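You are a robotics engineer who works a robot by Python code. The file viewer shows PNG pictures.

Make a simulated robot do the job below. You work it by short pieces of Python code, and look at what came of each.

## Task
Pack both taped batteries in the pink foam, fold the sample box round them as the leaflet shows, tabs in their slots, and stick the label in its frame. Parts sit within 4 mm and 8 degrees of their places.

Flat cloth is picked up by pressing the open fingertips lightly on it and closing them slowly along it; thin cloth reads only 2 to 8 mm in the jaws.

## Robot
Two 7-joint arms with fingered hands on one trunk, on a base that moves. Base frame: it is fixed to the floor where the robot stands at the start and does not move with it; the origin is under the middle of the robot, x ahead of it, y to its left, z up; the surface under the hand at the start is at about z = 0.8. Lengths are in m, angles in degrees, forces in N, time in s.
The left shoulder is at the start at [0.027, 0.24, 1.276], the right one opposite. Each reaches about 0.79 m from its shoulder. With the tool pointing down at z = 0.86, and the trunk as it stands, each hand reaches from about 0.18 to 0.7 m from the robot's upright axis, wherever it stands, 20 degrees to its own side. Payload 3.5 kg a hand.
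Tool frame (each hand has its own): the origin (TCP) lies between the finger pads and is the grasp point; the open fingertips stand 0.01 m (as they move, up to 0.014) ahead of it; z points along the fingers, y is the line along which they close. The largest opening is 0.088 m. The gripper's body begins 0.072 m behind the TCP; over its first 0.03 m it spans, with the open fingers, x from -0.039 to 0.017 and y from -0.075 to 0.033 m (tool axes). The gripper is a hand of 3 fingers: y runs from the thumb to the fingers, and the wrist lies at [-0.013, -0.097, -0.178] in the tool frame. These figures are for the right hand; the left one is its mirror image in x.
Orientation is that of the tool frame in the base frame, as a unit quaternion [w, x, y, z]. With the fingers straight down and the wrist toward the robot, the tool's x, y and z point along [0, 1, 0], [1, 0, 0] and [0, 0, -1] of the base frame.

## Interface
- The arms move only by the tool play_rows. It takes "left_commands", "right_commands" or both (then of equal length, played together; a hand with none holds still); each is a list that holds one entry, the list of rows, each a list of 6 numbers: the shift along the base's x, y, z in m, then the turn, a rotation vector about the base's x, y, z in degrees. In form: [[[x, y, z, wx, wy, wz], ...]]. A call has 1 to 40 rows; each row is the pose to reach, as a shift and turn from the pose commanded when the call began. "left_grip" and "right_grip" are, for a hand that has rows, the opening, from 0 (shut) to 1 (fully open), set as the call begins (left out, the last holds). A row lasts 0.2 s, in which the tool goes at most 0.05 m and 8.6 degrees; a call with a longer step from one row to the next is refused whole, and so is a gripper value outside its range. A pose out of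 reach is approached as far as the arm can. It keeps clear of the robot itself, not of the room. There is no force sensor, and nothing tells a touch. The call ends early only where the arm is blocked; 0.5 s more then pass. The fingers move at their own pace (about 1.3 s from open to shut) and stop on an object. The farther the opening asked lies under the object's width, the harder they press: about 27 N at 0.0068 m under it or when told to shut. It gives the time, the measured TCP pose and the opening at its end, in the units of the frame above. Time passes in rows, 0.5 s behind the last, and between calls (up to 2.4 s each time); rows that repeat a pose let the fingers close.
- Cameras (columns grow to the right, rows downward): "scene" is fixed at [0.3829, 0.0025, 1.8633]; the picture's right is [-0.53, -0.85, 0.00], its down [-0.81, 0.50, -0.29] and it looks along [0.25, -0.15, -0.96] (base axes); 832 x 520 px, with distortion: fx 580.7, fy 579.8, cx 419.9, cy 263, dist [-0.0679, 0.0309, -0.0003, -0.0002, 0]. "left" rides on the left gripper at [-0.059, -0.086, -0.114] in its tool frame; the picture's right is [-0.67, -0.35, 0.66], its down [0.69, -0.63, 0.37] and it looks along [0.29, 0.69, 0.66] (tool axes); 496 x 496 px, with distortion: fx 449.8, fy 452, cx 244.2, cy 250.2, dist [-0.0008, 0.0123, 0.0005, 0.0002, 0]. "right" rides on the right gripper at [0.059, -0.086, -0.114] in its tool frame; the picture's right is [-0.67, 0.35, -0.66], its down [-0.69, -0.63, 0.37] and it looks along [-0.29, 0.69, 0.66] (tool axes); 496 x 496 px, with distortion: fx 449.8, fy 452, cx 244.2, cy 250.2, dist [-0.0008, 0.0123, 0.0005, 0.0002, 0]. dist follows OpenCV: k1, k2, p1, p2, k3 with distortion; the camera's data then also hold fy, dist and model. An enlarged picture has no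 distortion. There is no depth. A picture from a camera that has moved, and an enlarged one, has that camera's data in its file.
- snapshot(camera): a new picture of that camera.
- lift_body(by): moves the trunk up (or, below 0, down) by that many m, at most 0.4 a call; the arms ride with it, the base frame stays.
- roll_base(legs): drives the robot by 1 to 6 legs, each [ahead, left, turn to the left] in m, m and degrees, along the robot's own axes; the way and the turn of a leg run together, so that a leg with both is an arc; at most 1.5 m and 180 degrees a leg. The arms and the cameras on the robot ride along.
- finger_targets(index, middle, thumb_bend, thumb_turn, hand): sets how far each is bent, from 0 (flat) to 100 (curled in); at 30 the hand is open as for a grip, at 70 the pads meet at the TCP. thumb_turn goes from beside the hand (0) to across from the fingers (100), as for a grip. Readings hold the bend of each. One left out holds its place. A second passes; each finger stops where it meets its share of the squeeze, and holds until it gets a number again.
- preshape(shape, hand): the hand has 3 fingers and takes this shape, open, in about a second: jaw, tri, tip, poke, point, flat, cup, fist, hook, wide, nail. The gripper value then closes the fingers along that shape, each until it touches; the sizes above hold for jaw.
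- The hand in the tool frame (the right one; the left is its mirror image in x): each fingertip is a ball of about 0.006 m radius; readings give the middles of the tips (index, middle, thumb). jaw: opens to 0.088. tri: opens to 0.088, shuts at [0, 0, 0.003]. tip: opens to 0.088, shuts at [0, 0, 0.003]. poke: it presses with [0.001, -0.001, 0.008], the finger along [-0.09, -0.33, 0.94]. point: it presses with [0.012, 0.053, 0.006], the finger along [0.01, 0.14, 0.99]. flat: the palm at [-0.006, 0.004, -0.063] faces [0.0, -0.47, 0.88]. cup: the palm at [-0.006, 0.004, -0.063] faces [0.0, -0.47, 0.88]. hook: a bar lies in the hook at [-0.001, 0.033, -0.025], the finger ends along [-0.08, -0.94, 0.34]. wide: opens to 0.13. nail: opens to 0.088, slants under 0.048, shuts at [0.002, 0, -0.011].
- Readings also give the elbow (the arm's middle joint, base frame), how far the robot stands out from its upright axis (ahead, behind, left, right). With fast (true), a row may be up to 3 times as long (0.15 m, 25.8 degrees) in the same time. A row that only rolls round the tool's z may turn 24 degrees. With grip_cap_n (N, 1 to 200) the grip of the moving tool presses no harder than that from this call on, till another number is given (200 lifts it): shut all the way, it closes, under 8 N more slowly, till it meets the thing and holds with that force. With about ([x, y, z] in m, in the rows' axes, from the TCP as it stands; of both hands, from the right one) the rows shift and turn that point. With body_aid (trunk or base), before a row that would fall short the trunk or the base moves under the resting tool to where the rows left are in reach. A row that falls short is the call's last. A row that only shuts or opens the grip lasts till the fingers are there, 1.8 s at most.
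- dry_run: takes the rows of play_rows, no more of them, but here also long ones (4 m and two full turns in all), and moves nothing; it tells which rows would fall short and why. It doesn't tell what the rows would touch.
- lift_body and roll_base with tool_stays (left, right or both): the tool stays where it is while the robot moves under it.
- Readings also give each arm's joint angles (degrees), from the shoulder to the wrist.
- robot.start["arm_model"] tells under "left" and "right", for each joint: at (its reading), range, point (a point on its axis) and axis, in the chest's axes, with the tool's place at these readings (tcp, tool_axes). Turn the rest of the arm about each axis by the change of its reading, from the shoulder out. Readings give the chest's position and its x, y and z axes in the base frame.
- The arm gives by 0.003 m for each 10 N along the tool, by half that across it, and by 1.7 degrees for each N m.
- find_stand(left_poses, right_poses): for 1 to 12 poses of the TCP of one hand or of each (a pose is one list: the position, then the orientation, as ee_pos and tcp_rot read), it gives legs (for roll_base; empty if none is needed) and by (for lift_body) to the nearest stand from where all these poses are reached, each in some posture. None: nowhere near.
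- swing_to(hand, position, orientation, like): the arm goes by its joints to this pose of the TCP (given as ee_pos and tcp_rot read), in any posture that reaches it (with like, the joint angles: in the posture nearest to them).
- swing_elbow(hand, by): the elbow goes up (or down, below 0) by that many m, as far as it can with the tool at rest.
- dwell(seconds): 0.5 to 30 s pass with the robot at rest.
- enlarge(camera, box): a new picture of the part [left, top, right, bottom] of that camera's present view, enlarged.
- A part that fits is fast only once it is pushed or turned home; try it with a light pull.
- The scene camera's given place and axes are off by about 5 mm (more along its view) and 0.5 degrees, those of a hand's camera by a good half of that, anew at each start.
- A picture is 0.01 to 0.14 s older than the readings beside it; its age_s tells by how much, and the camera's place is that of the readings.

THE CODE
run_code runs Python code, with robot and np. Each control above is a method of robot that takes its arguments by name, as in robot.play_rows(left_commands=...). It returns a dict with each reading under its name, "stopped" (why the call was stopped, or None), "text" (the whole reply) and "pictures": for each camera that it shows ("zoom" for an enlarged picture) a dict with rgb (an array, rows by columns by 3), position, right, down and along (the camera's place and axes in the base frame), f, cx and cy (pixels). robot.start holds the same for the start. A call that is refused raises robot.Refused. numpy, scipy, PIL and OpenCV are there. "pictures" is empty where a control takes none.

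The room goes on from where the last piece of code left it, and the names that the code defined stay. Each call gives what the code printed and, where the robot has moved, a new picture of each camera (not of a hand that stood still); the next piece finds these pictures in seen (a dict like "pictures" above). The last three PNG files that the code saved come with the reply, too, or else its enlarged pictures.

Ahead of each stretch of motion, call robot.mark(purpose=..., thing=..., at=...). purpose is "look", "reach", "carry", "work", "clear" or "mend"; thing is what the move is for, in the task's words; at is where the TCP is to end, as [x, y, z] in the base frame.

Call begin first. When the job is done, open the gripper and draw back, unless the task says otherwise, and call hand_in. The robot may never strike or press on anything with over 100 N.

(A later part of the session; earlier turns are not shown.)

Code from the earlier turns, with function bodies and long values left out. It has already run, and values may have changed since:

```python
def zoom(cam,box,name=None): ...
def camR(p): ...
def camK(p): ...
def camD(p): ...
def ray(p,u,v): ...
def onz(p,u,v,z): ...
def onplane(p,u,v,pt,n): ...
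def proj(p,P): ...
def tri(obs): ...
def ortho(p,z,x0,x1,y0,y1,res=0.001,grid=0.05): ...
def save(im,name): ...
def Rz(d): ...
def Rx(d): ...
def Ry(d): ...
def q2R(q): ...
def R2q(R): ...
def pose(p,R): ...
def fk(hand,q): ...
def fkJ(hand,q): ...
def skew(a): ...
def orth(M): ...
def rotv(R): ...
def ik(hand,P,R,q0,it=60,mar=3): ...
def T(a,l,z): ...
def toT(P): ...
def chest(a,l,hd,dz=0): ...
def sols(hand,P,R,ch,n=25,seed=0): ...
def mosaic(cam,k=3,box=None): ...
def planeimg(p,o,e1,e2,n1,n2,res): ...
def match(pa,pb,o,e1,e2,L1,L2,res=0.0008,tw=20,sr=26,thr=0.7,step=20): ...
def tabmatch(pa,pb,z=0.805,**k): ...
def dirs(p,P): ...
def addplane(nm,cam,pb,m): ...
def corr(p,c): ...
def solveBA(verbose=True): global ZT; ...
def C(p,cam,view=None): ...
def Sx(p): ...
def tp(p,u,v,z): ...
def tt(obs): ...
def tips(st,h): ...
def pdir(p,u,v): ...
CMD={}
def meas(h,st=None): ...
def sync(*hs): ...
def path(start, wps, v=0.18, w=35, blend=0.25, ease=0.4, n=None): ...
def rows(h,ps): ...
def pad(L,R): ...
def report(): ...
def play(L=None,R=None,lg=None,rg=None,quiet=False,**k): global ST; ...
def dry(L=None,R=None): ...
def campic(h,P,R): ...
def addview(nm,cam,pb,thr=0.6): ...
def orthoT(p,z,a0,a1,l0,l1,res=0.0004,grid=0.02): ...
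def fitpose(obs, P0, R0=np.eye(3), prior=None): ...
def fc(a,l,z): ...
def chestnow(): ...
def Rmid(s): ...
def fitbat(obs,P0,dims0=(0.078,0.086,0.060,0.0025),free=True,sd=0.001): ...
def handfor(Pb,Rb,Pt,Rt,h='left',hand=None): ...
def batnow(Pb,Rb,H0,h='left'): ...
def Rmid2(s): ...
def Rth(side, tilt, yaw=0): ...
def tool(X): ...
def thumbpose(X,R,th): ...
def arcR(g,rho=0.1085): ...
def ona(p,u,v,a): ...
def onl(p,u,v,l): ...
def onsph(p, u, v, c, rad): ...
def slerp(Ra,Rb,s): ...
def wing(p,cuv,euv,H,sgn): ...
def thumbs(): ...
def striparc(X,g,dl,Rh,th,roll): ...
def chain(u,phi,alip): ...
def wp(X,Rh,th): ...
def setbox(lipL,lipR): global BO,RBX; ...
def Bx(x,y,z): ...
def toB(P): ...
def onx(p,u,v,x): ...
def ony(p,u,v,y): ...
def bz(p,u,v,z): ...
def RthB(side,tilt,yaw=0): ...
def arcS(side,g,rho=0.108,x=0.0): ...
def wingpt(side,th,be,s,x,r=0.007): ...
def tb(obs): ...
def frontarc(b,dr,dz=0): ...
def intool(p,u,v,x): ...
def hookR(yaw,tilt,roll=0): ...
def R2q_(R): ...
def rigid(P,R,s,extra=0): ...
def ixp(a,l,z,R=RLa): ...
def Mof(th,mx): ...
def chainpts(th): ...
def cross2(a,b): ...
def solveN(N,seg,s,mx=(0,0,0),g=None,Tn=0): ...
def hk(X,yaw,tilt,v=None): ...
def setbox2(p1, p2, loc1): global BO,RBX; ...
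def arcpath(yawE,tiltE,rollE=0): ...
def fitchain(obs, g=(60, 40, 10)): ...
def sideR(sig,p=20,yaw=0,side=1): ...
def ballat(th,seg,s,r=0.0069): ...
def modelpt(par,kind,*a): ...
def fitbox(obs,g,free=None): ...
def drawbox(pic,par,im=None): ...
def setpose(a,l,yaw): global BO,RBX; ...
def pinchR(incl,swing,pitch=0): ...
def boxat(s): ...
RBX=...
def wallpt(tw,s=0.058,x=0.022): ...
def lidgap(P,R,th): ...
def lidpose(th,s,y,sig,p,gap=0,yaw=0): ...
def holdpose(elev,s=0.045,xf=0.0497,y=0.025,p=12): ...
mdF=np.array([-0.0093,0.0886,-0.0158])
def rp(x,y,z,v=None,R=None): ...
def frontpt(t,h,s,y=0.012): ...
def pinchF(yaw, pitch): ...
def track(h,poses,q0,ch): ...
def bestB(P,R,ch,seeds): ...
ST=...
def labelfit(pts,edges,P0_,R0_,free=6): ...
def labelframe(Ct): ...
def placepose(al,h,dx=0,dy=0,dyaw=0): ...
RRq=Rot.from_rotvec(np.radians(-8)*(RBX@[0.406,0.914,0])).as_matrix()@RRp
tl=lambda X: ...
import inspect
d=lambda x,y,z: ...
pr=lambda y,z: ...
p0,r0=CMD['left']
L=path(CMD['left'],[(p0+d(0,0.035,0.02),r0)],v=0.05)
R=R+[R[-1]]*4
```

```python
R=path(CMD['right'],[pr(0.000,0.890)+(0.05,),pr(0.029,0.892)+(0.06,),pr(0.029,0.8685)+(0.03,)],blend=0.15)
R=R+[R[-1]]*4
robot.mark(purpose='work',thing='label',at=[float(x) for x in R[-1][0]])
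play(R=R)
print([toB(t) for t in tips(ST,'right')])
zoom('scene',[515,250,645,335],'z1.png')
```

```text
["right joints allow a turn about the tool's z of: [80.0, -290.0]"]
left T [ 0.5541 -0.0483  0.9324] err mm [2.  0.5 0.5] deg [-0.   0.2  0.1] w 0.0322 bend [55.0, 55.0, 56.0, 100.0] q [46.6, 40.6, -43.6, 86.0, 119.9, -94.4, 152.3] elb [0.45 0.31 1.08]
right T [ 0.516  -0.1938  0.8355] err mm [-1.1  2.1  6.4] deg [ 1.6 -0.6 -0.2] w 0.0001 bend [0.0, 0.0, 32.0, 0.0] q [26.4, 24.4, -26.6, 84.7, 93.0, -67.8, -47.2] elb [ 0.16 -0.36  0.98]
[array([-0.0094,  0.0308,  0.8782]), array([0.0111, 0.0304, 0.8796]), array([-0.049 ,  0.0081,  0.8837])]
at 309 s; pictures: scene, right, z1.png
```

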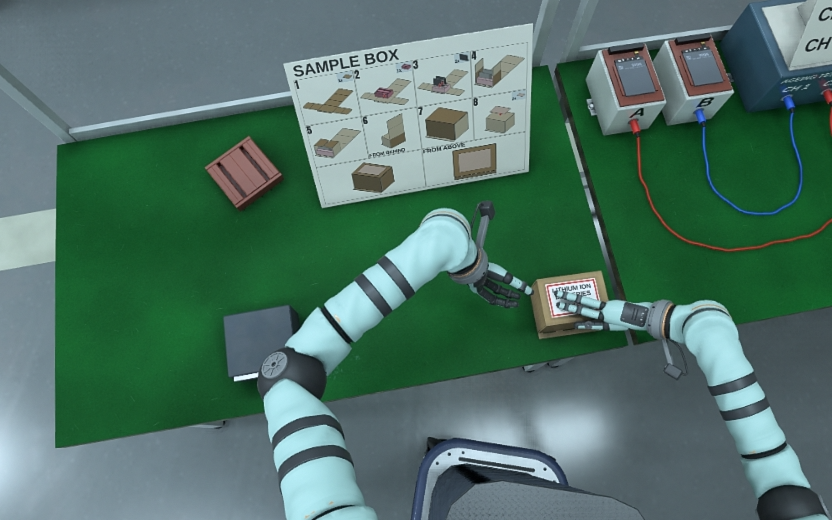

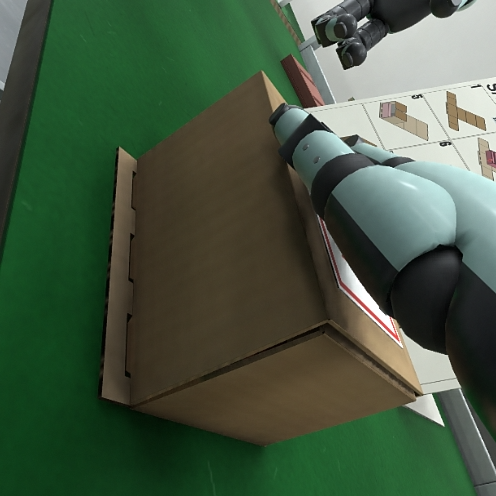

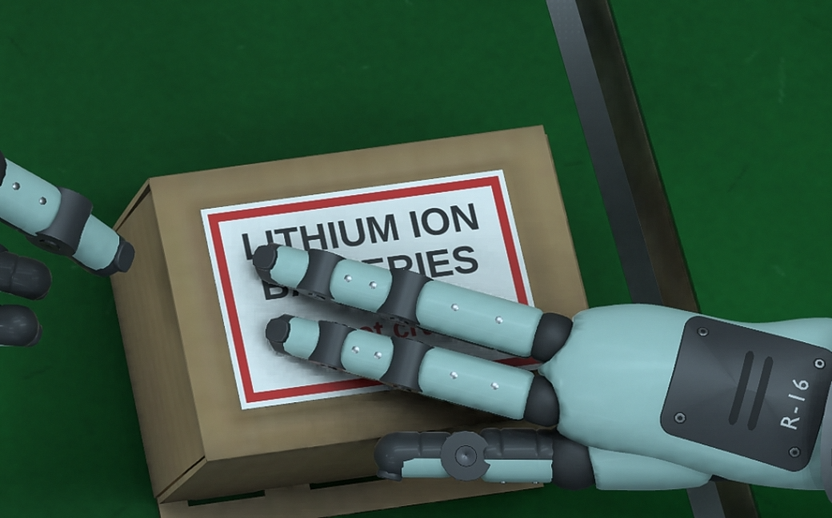

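```python
zoom('right',[280,200,460,420],'z1.png')
zoom('left',[320,190,496,380],'z2.png')
```

```text
at 309 s; pictures: z1.png, z2.png
```

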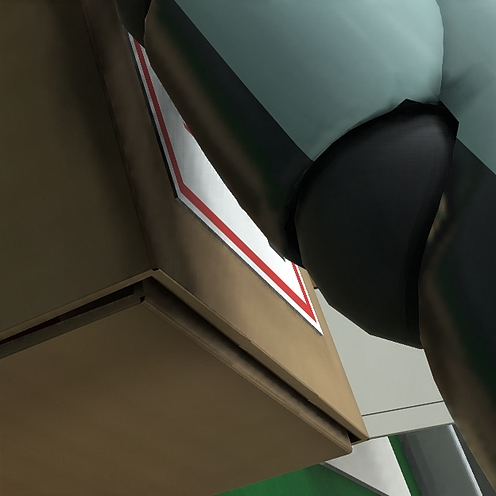

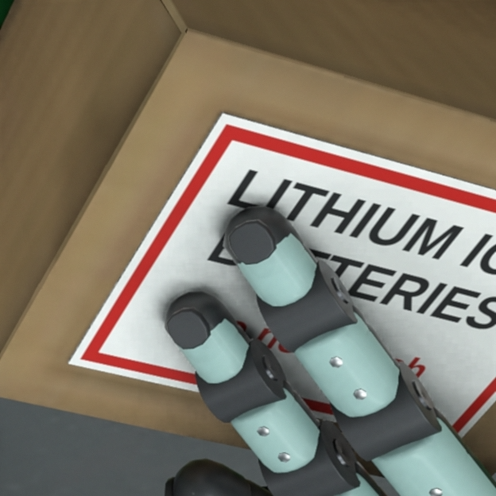

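```python
R=path(CMD['right'],[pr(0.029,0.895)+(0.04,),pr(-0.02,0.912)+(0.10,),pr(-0.10,0.915)+(0.12,)],blend=0.2)
robot.mark(purpose='clear',thing='label',at=[float(x) for x in R[-1][0]])
play(R=R)
print([toB(t) for t in tips(ST,'right')])
zoom('scene',[515,250,645,335],'z1.png')
zoom('left',[270,130,496,400],'z2.png')
```

```text
["right joints allow a turn about the tool's z of: [130.0, -190.0]"]
left T [ 0.5545 -0.0491  0.932 ] err mm [ 2.4 -0.3  0.1] deg [-0.   0.2  0.1] w 0.0322 bend [55.0, 55.0, 56.0, 100.0] q [46.6, 40.8, -43.6, 86.3, 119.9, -94.4, 152.6] elb [0.45 0.31 1.08]
right T [ 0.5122 -0.3231  0.8767] err mm [-0.6  1.7  1.1] deg [ 0.2  0.1 -0.3] w 0.0001 bend [0.0, 0.0, 32.0, 0.0] q [29.6, 36.6, -18.2, 79.5, 111.2, -80.4, -51.9] elb [ 0.15 -0.42  1.02]
[array([-0.0099, -0.0983,  0.916 ]), array([ 0.0118, -0.0982,  0.9176]), array([-0.048 , -0.1201,  0.9239])]
at 312 s; pictures: scene, right, z1.png, z2.png
```

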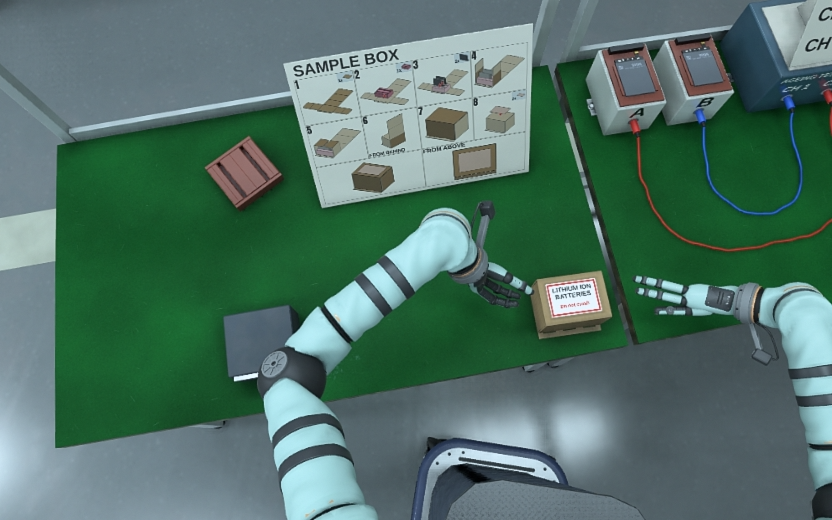

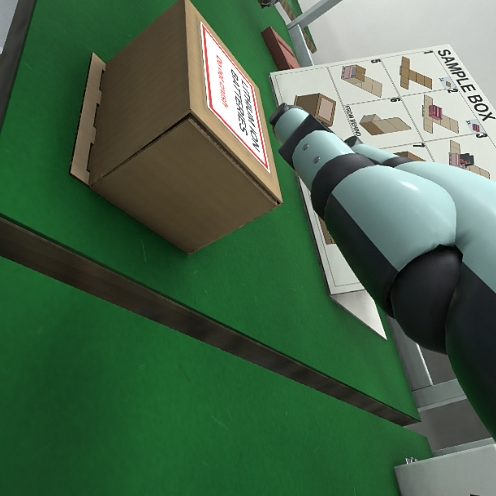

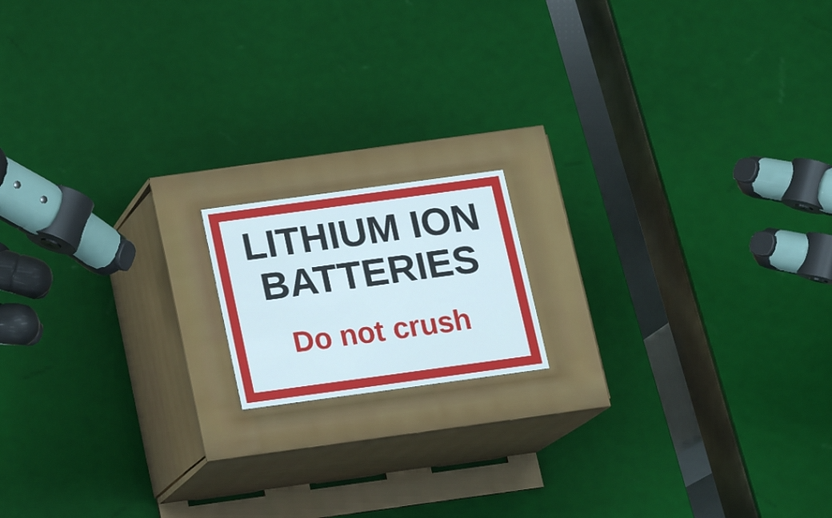

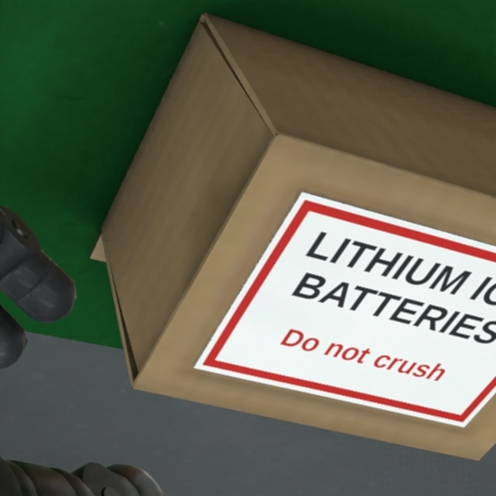

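```python
zoom('right',[170,0,300,215],'z1.png')
zoom('right',[50,30,170,215],'z2.png')
zoom('scene',[400,40,540,200],'z3.png')
```

```text
at 312 s; pictures: z1.png, z2.png, z3.png
```

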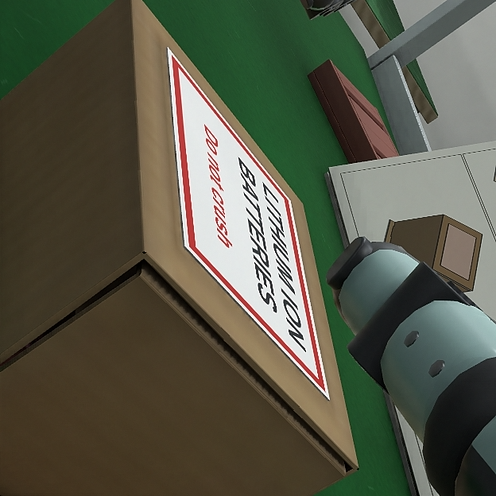

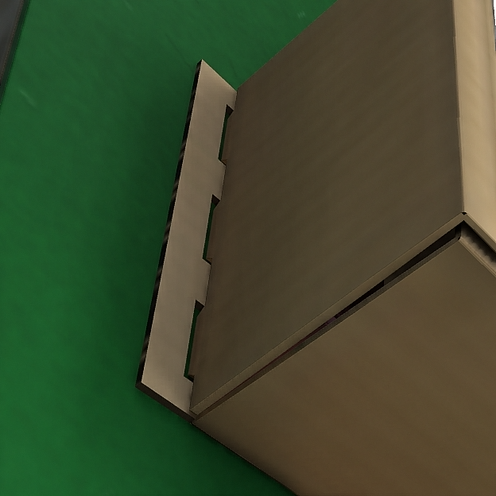

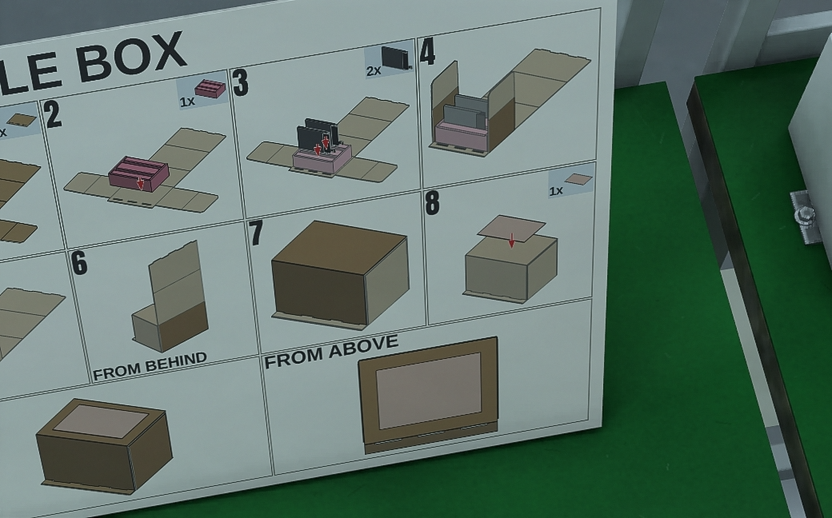

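```python
p=zoom('right',[65,45,125,125],'z1.png')
p=zoom('right',[58,110,118,195],'z2.png')
p=zoom('scene',[530,305,615,345],'z3.png')
import cv2
lid=np.float32([[151,179],[543,126],[610,406],[206,459]]);lab=np.float32([[202,210],[503,170],[549,368],[242,409]])
H=cv2.getPerspectiveTransform(lid,np.float32([[-58.5,42.2],[58.5,42.2],[58.5,-42.2],[-58.5,-42.2]]))
q=cv2.perspectiveTransform(lab[None],H)[0];print(q,q.mean(0),np.degrees(np.arctan2(*(q[1]-q[0]+q[2]-q[3])[::-1])))
```

```text
[[-45.4298  30.7944]
 [ 44.0188  30.634 ]
 [ 43.9294 -29.0752]
 [-45.4391 -29.2274]] [-0.7302  0.7815] -0.0026071393
at 312 s; pictures: z1.png, z2.png, z3.png
```

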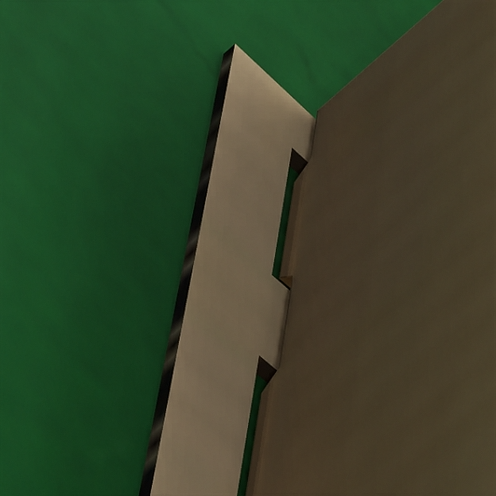

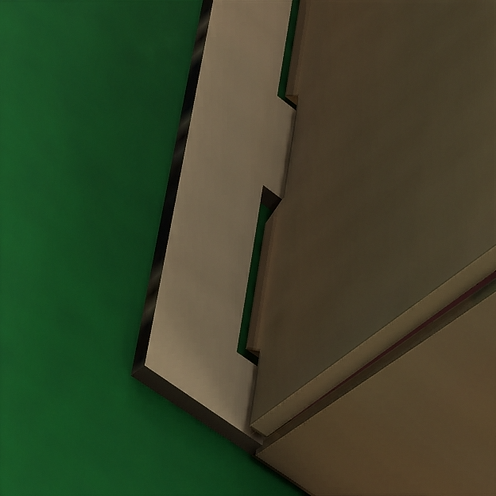

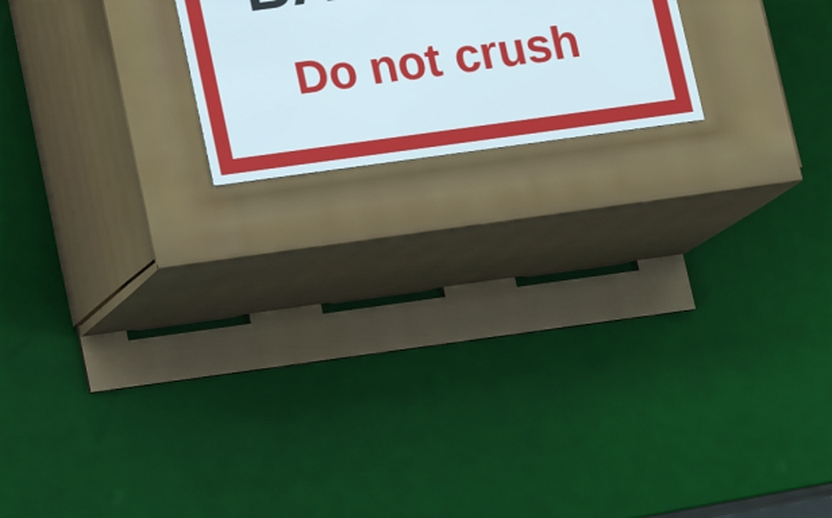

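```python
pl,rl=CMD['left'];pq,rq=CMD['right']
L=path(CMD['left'],[(pl+d(-0.04,0.04,0.09),rl)],v=0.10)
R=path(CMD['right'],[(pq+d(-0.04,-0.02,0.09),rq)],v=0.10,n=len(L))
dr=robot.dry_run(left_commands=rows('left',L),right_commands=rows('right',R));print(dr['text'][:600])
```

```text
every row is in reach
left fingertips at the last pose, as now bent (base frame): [[0.477, -0.203, 0.999], [0.467, -0.192, 1.001], [0.468, -0.212, 1.043]]
right fingertips at the last pose, as now bent (base frame): [[0.35, -0.439, 1.007], [0.368, -0.448, 1.008], [0.305, -0.443, 1.013]]
at 312 s; pictures: scene
```

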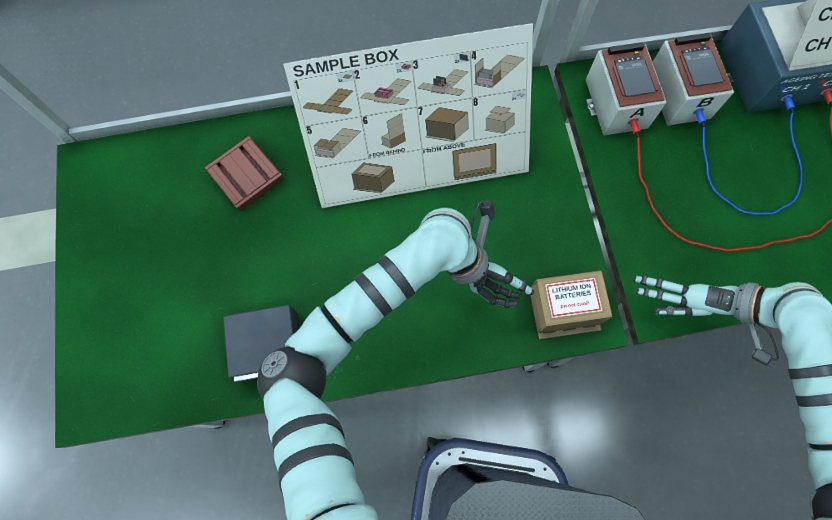

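```python
robot.mark(purpose='clear',thing='sample box',at=[float(x) for x in L[-1][0]])
play(L=L,R=R,lg=1.0,rg=1.0)
zoom('scene',[515,250,645,345],'z1.png')
```

```text
["left joints allow a turn about the tool's z of: [190.0, -30.0]", "right joints allow a turn about the tool's z of: [170.0, -200.0]"]
left T [ 0.5163 -0.0074  1.0212] err mm [ 2.9  0.1 -0.7] deg [-0.2  0.1  0.1] w 0.1301 bend [13.0, 15.0, 0.0, 100.0] q [47.4, 55.3, -40.2, 106.7, 130.1, -95.9, 164.8] elb [0.45 0.37 1.13]
right T [ 0.4699 -0.342   0.967 ] err mm [-2.3  1.4  1.4] deg [ 0.1 -0.  -0.3] w 0.0001 bend [0.0, 0.0, 32.0, 0.0] q [27.2, 49.5, -14.6, 96.3, 119.8, -83.7, -38.8] elb [ 0.12 -0.46  1.06]
at 314 s; pictures: scene, right, left, z1.png
```

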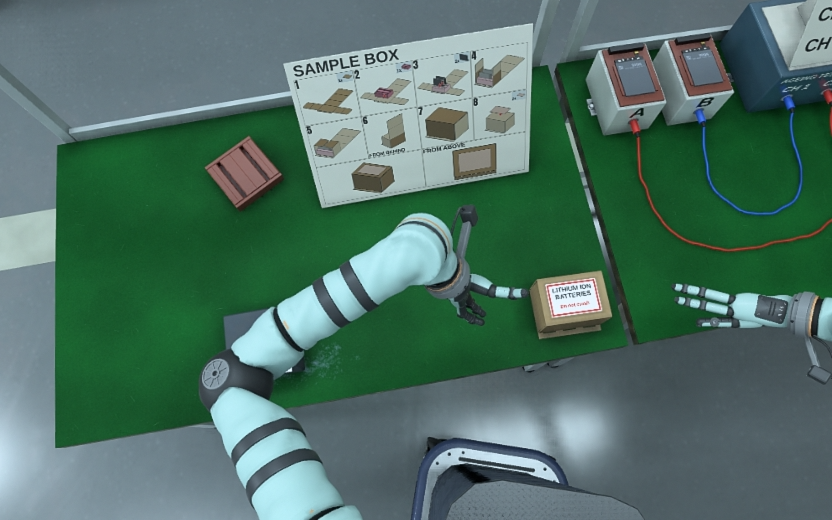

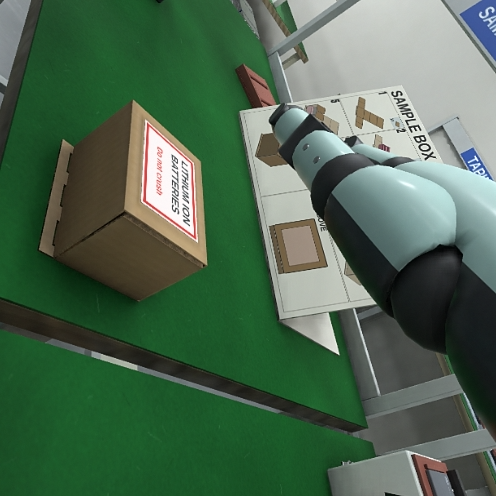

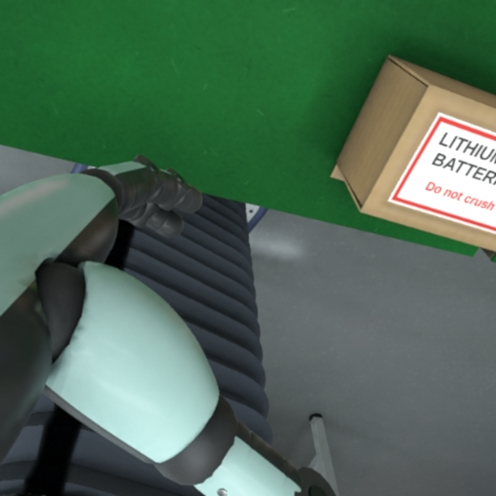

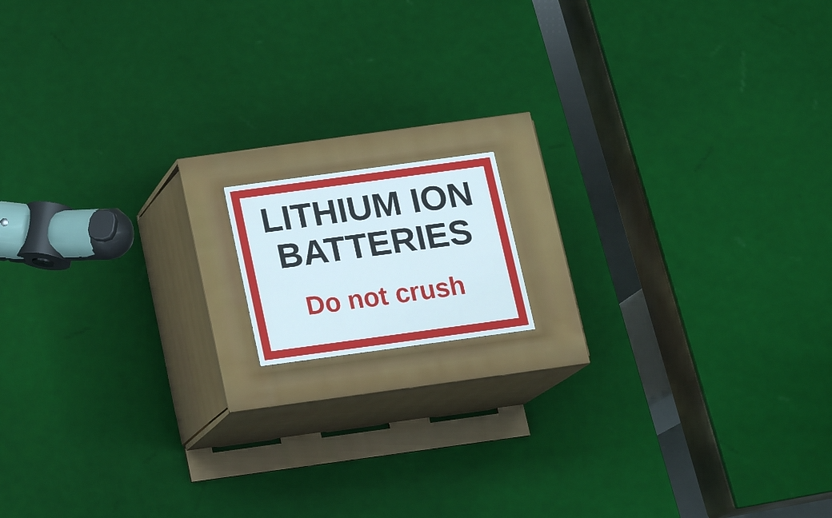

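Request:
hand_in()

```text
Handed in.
```

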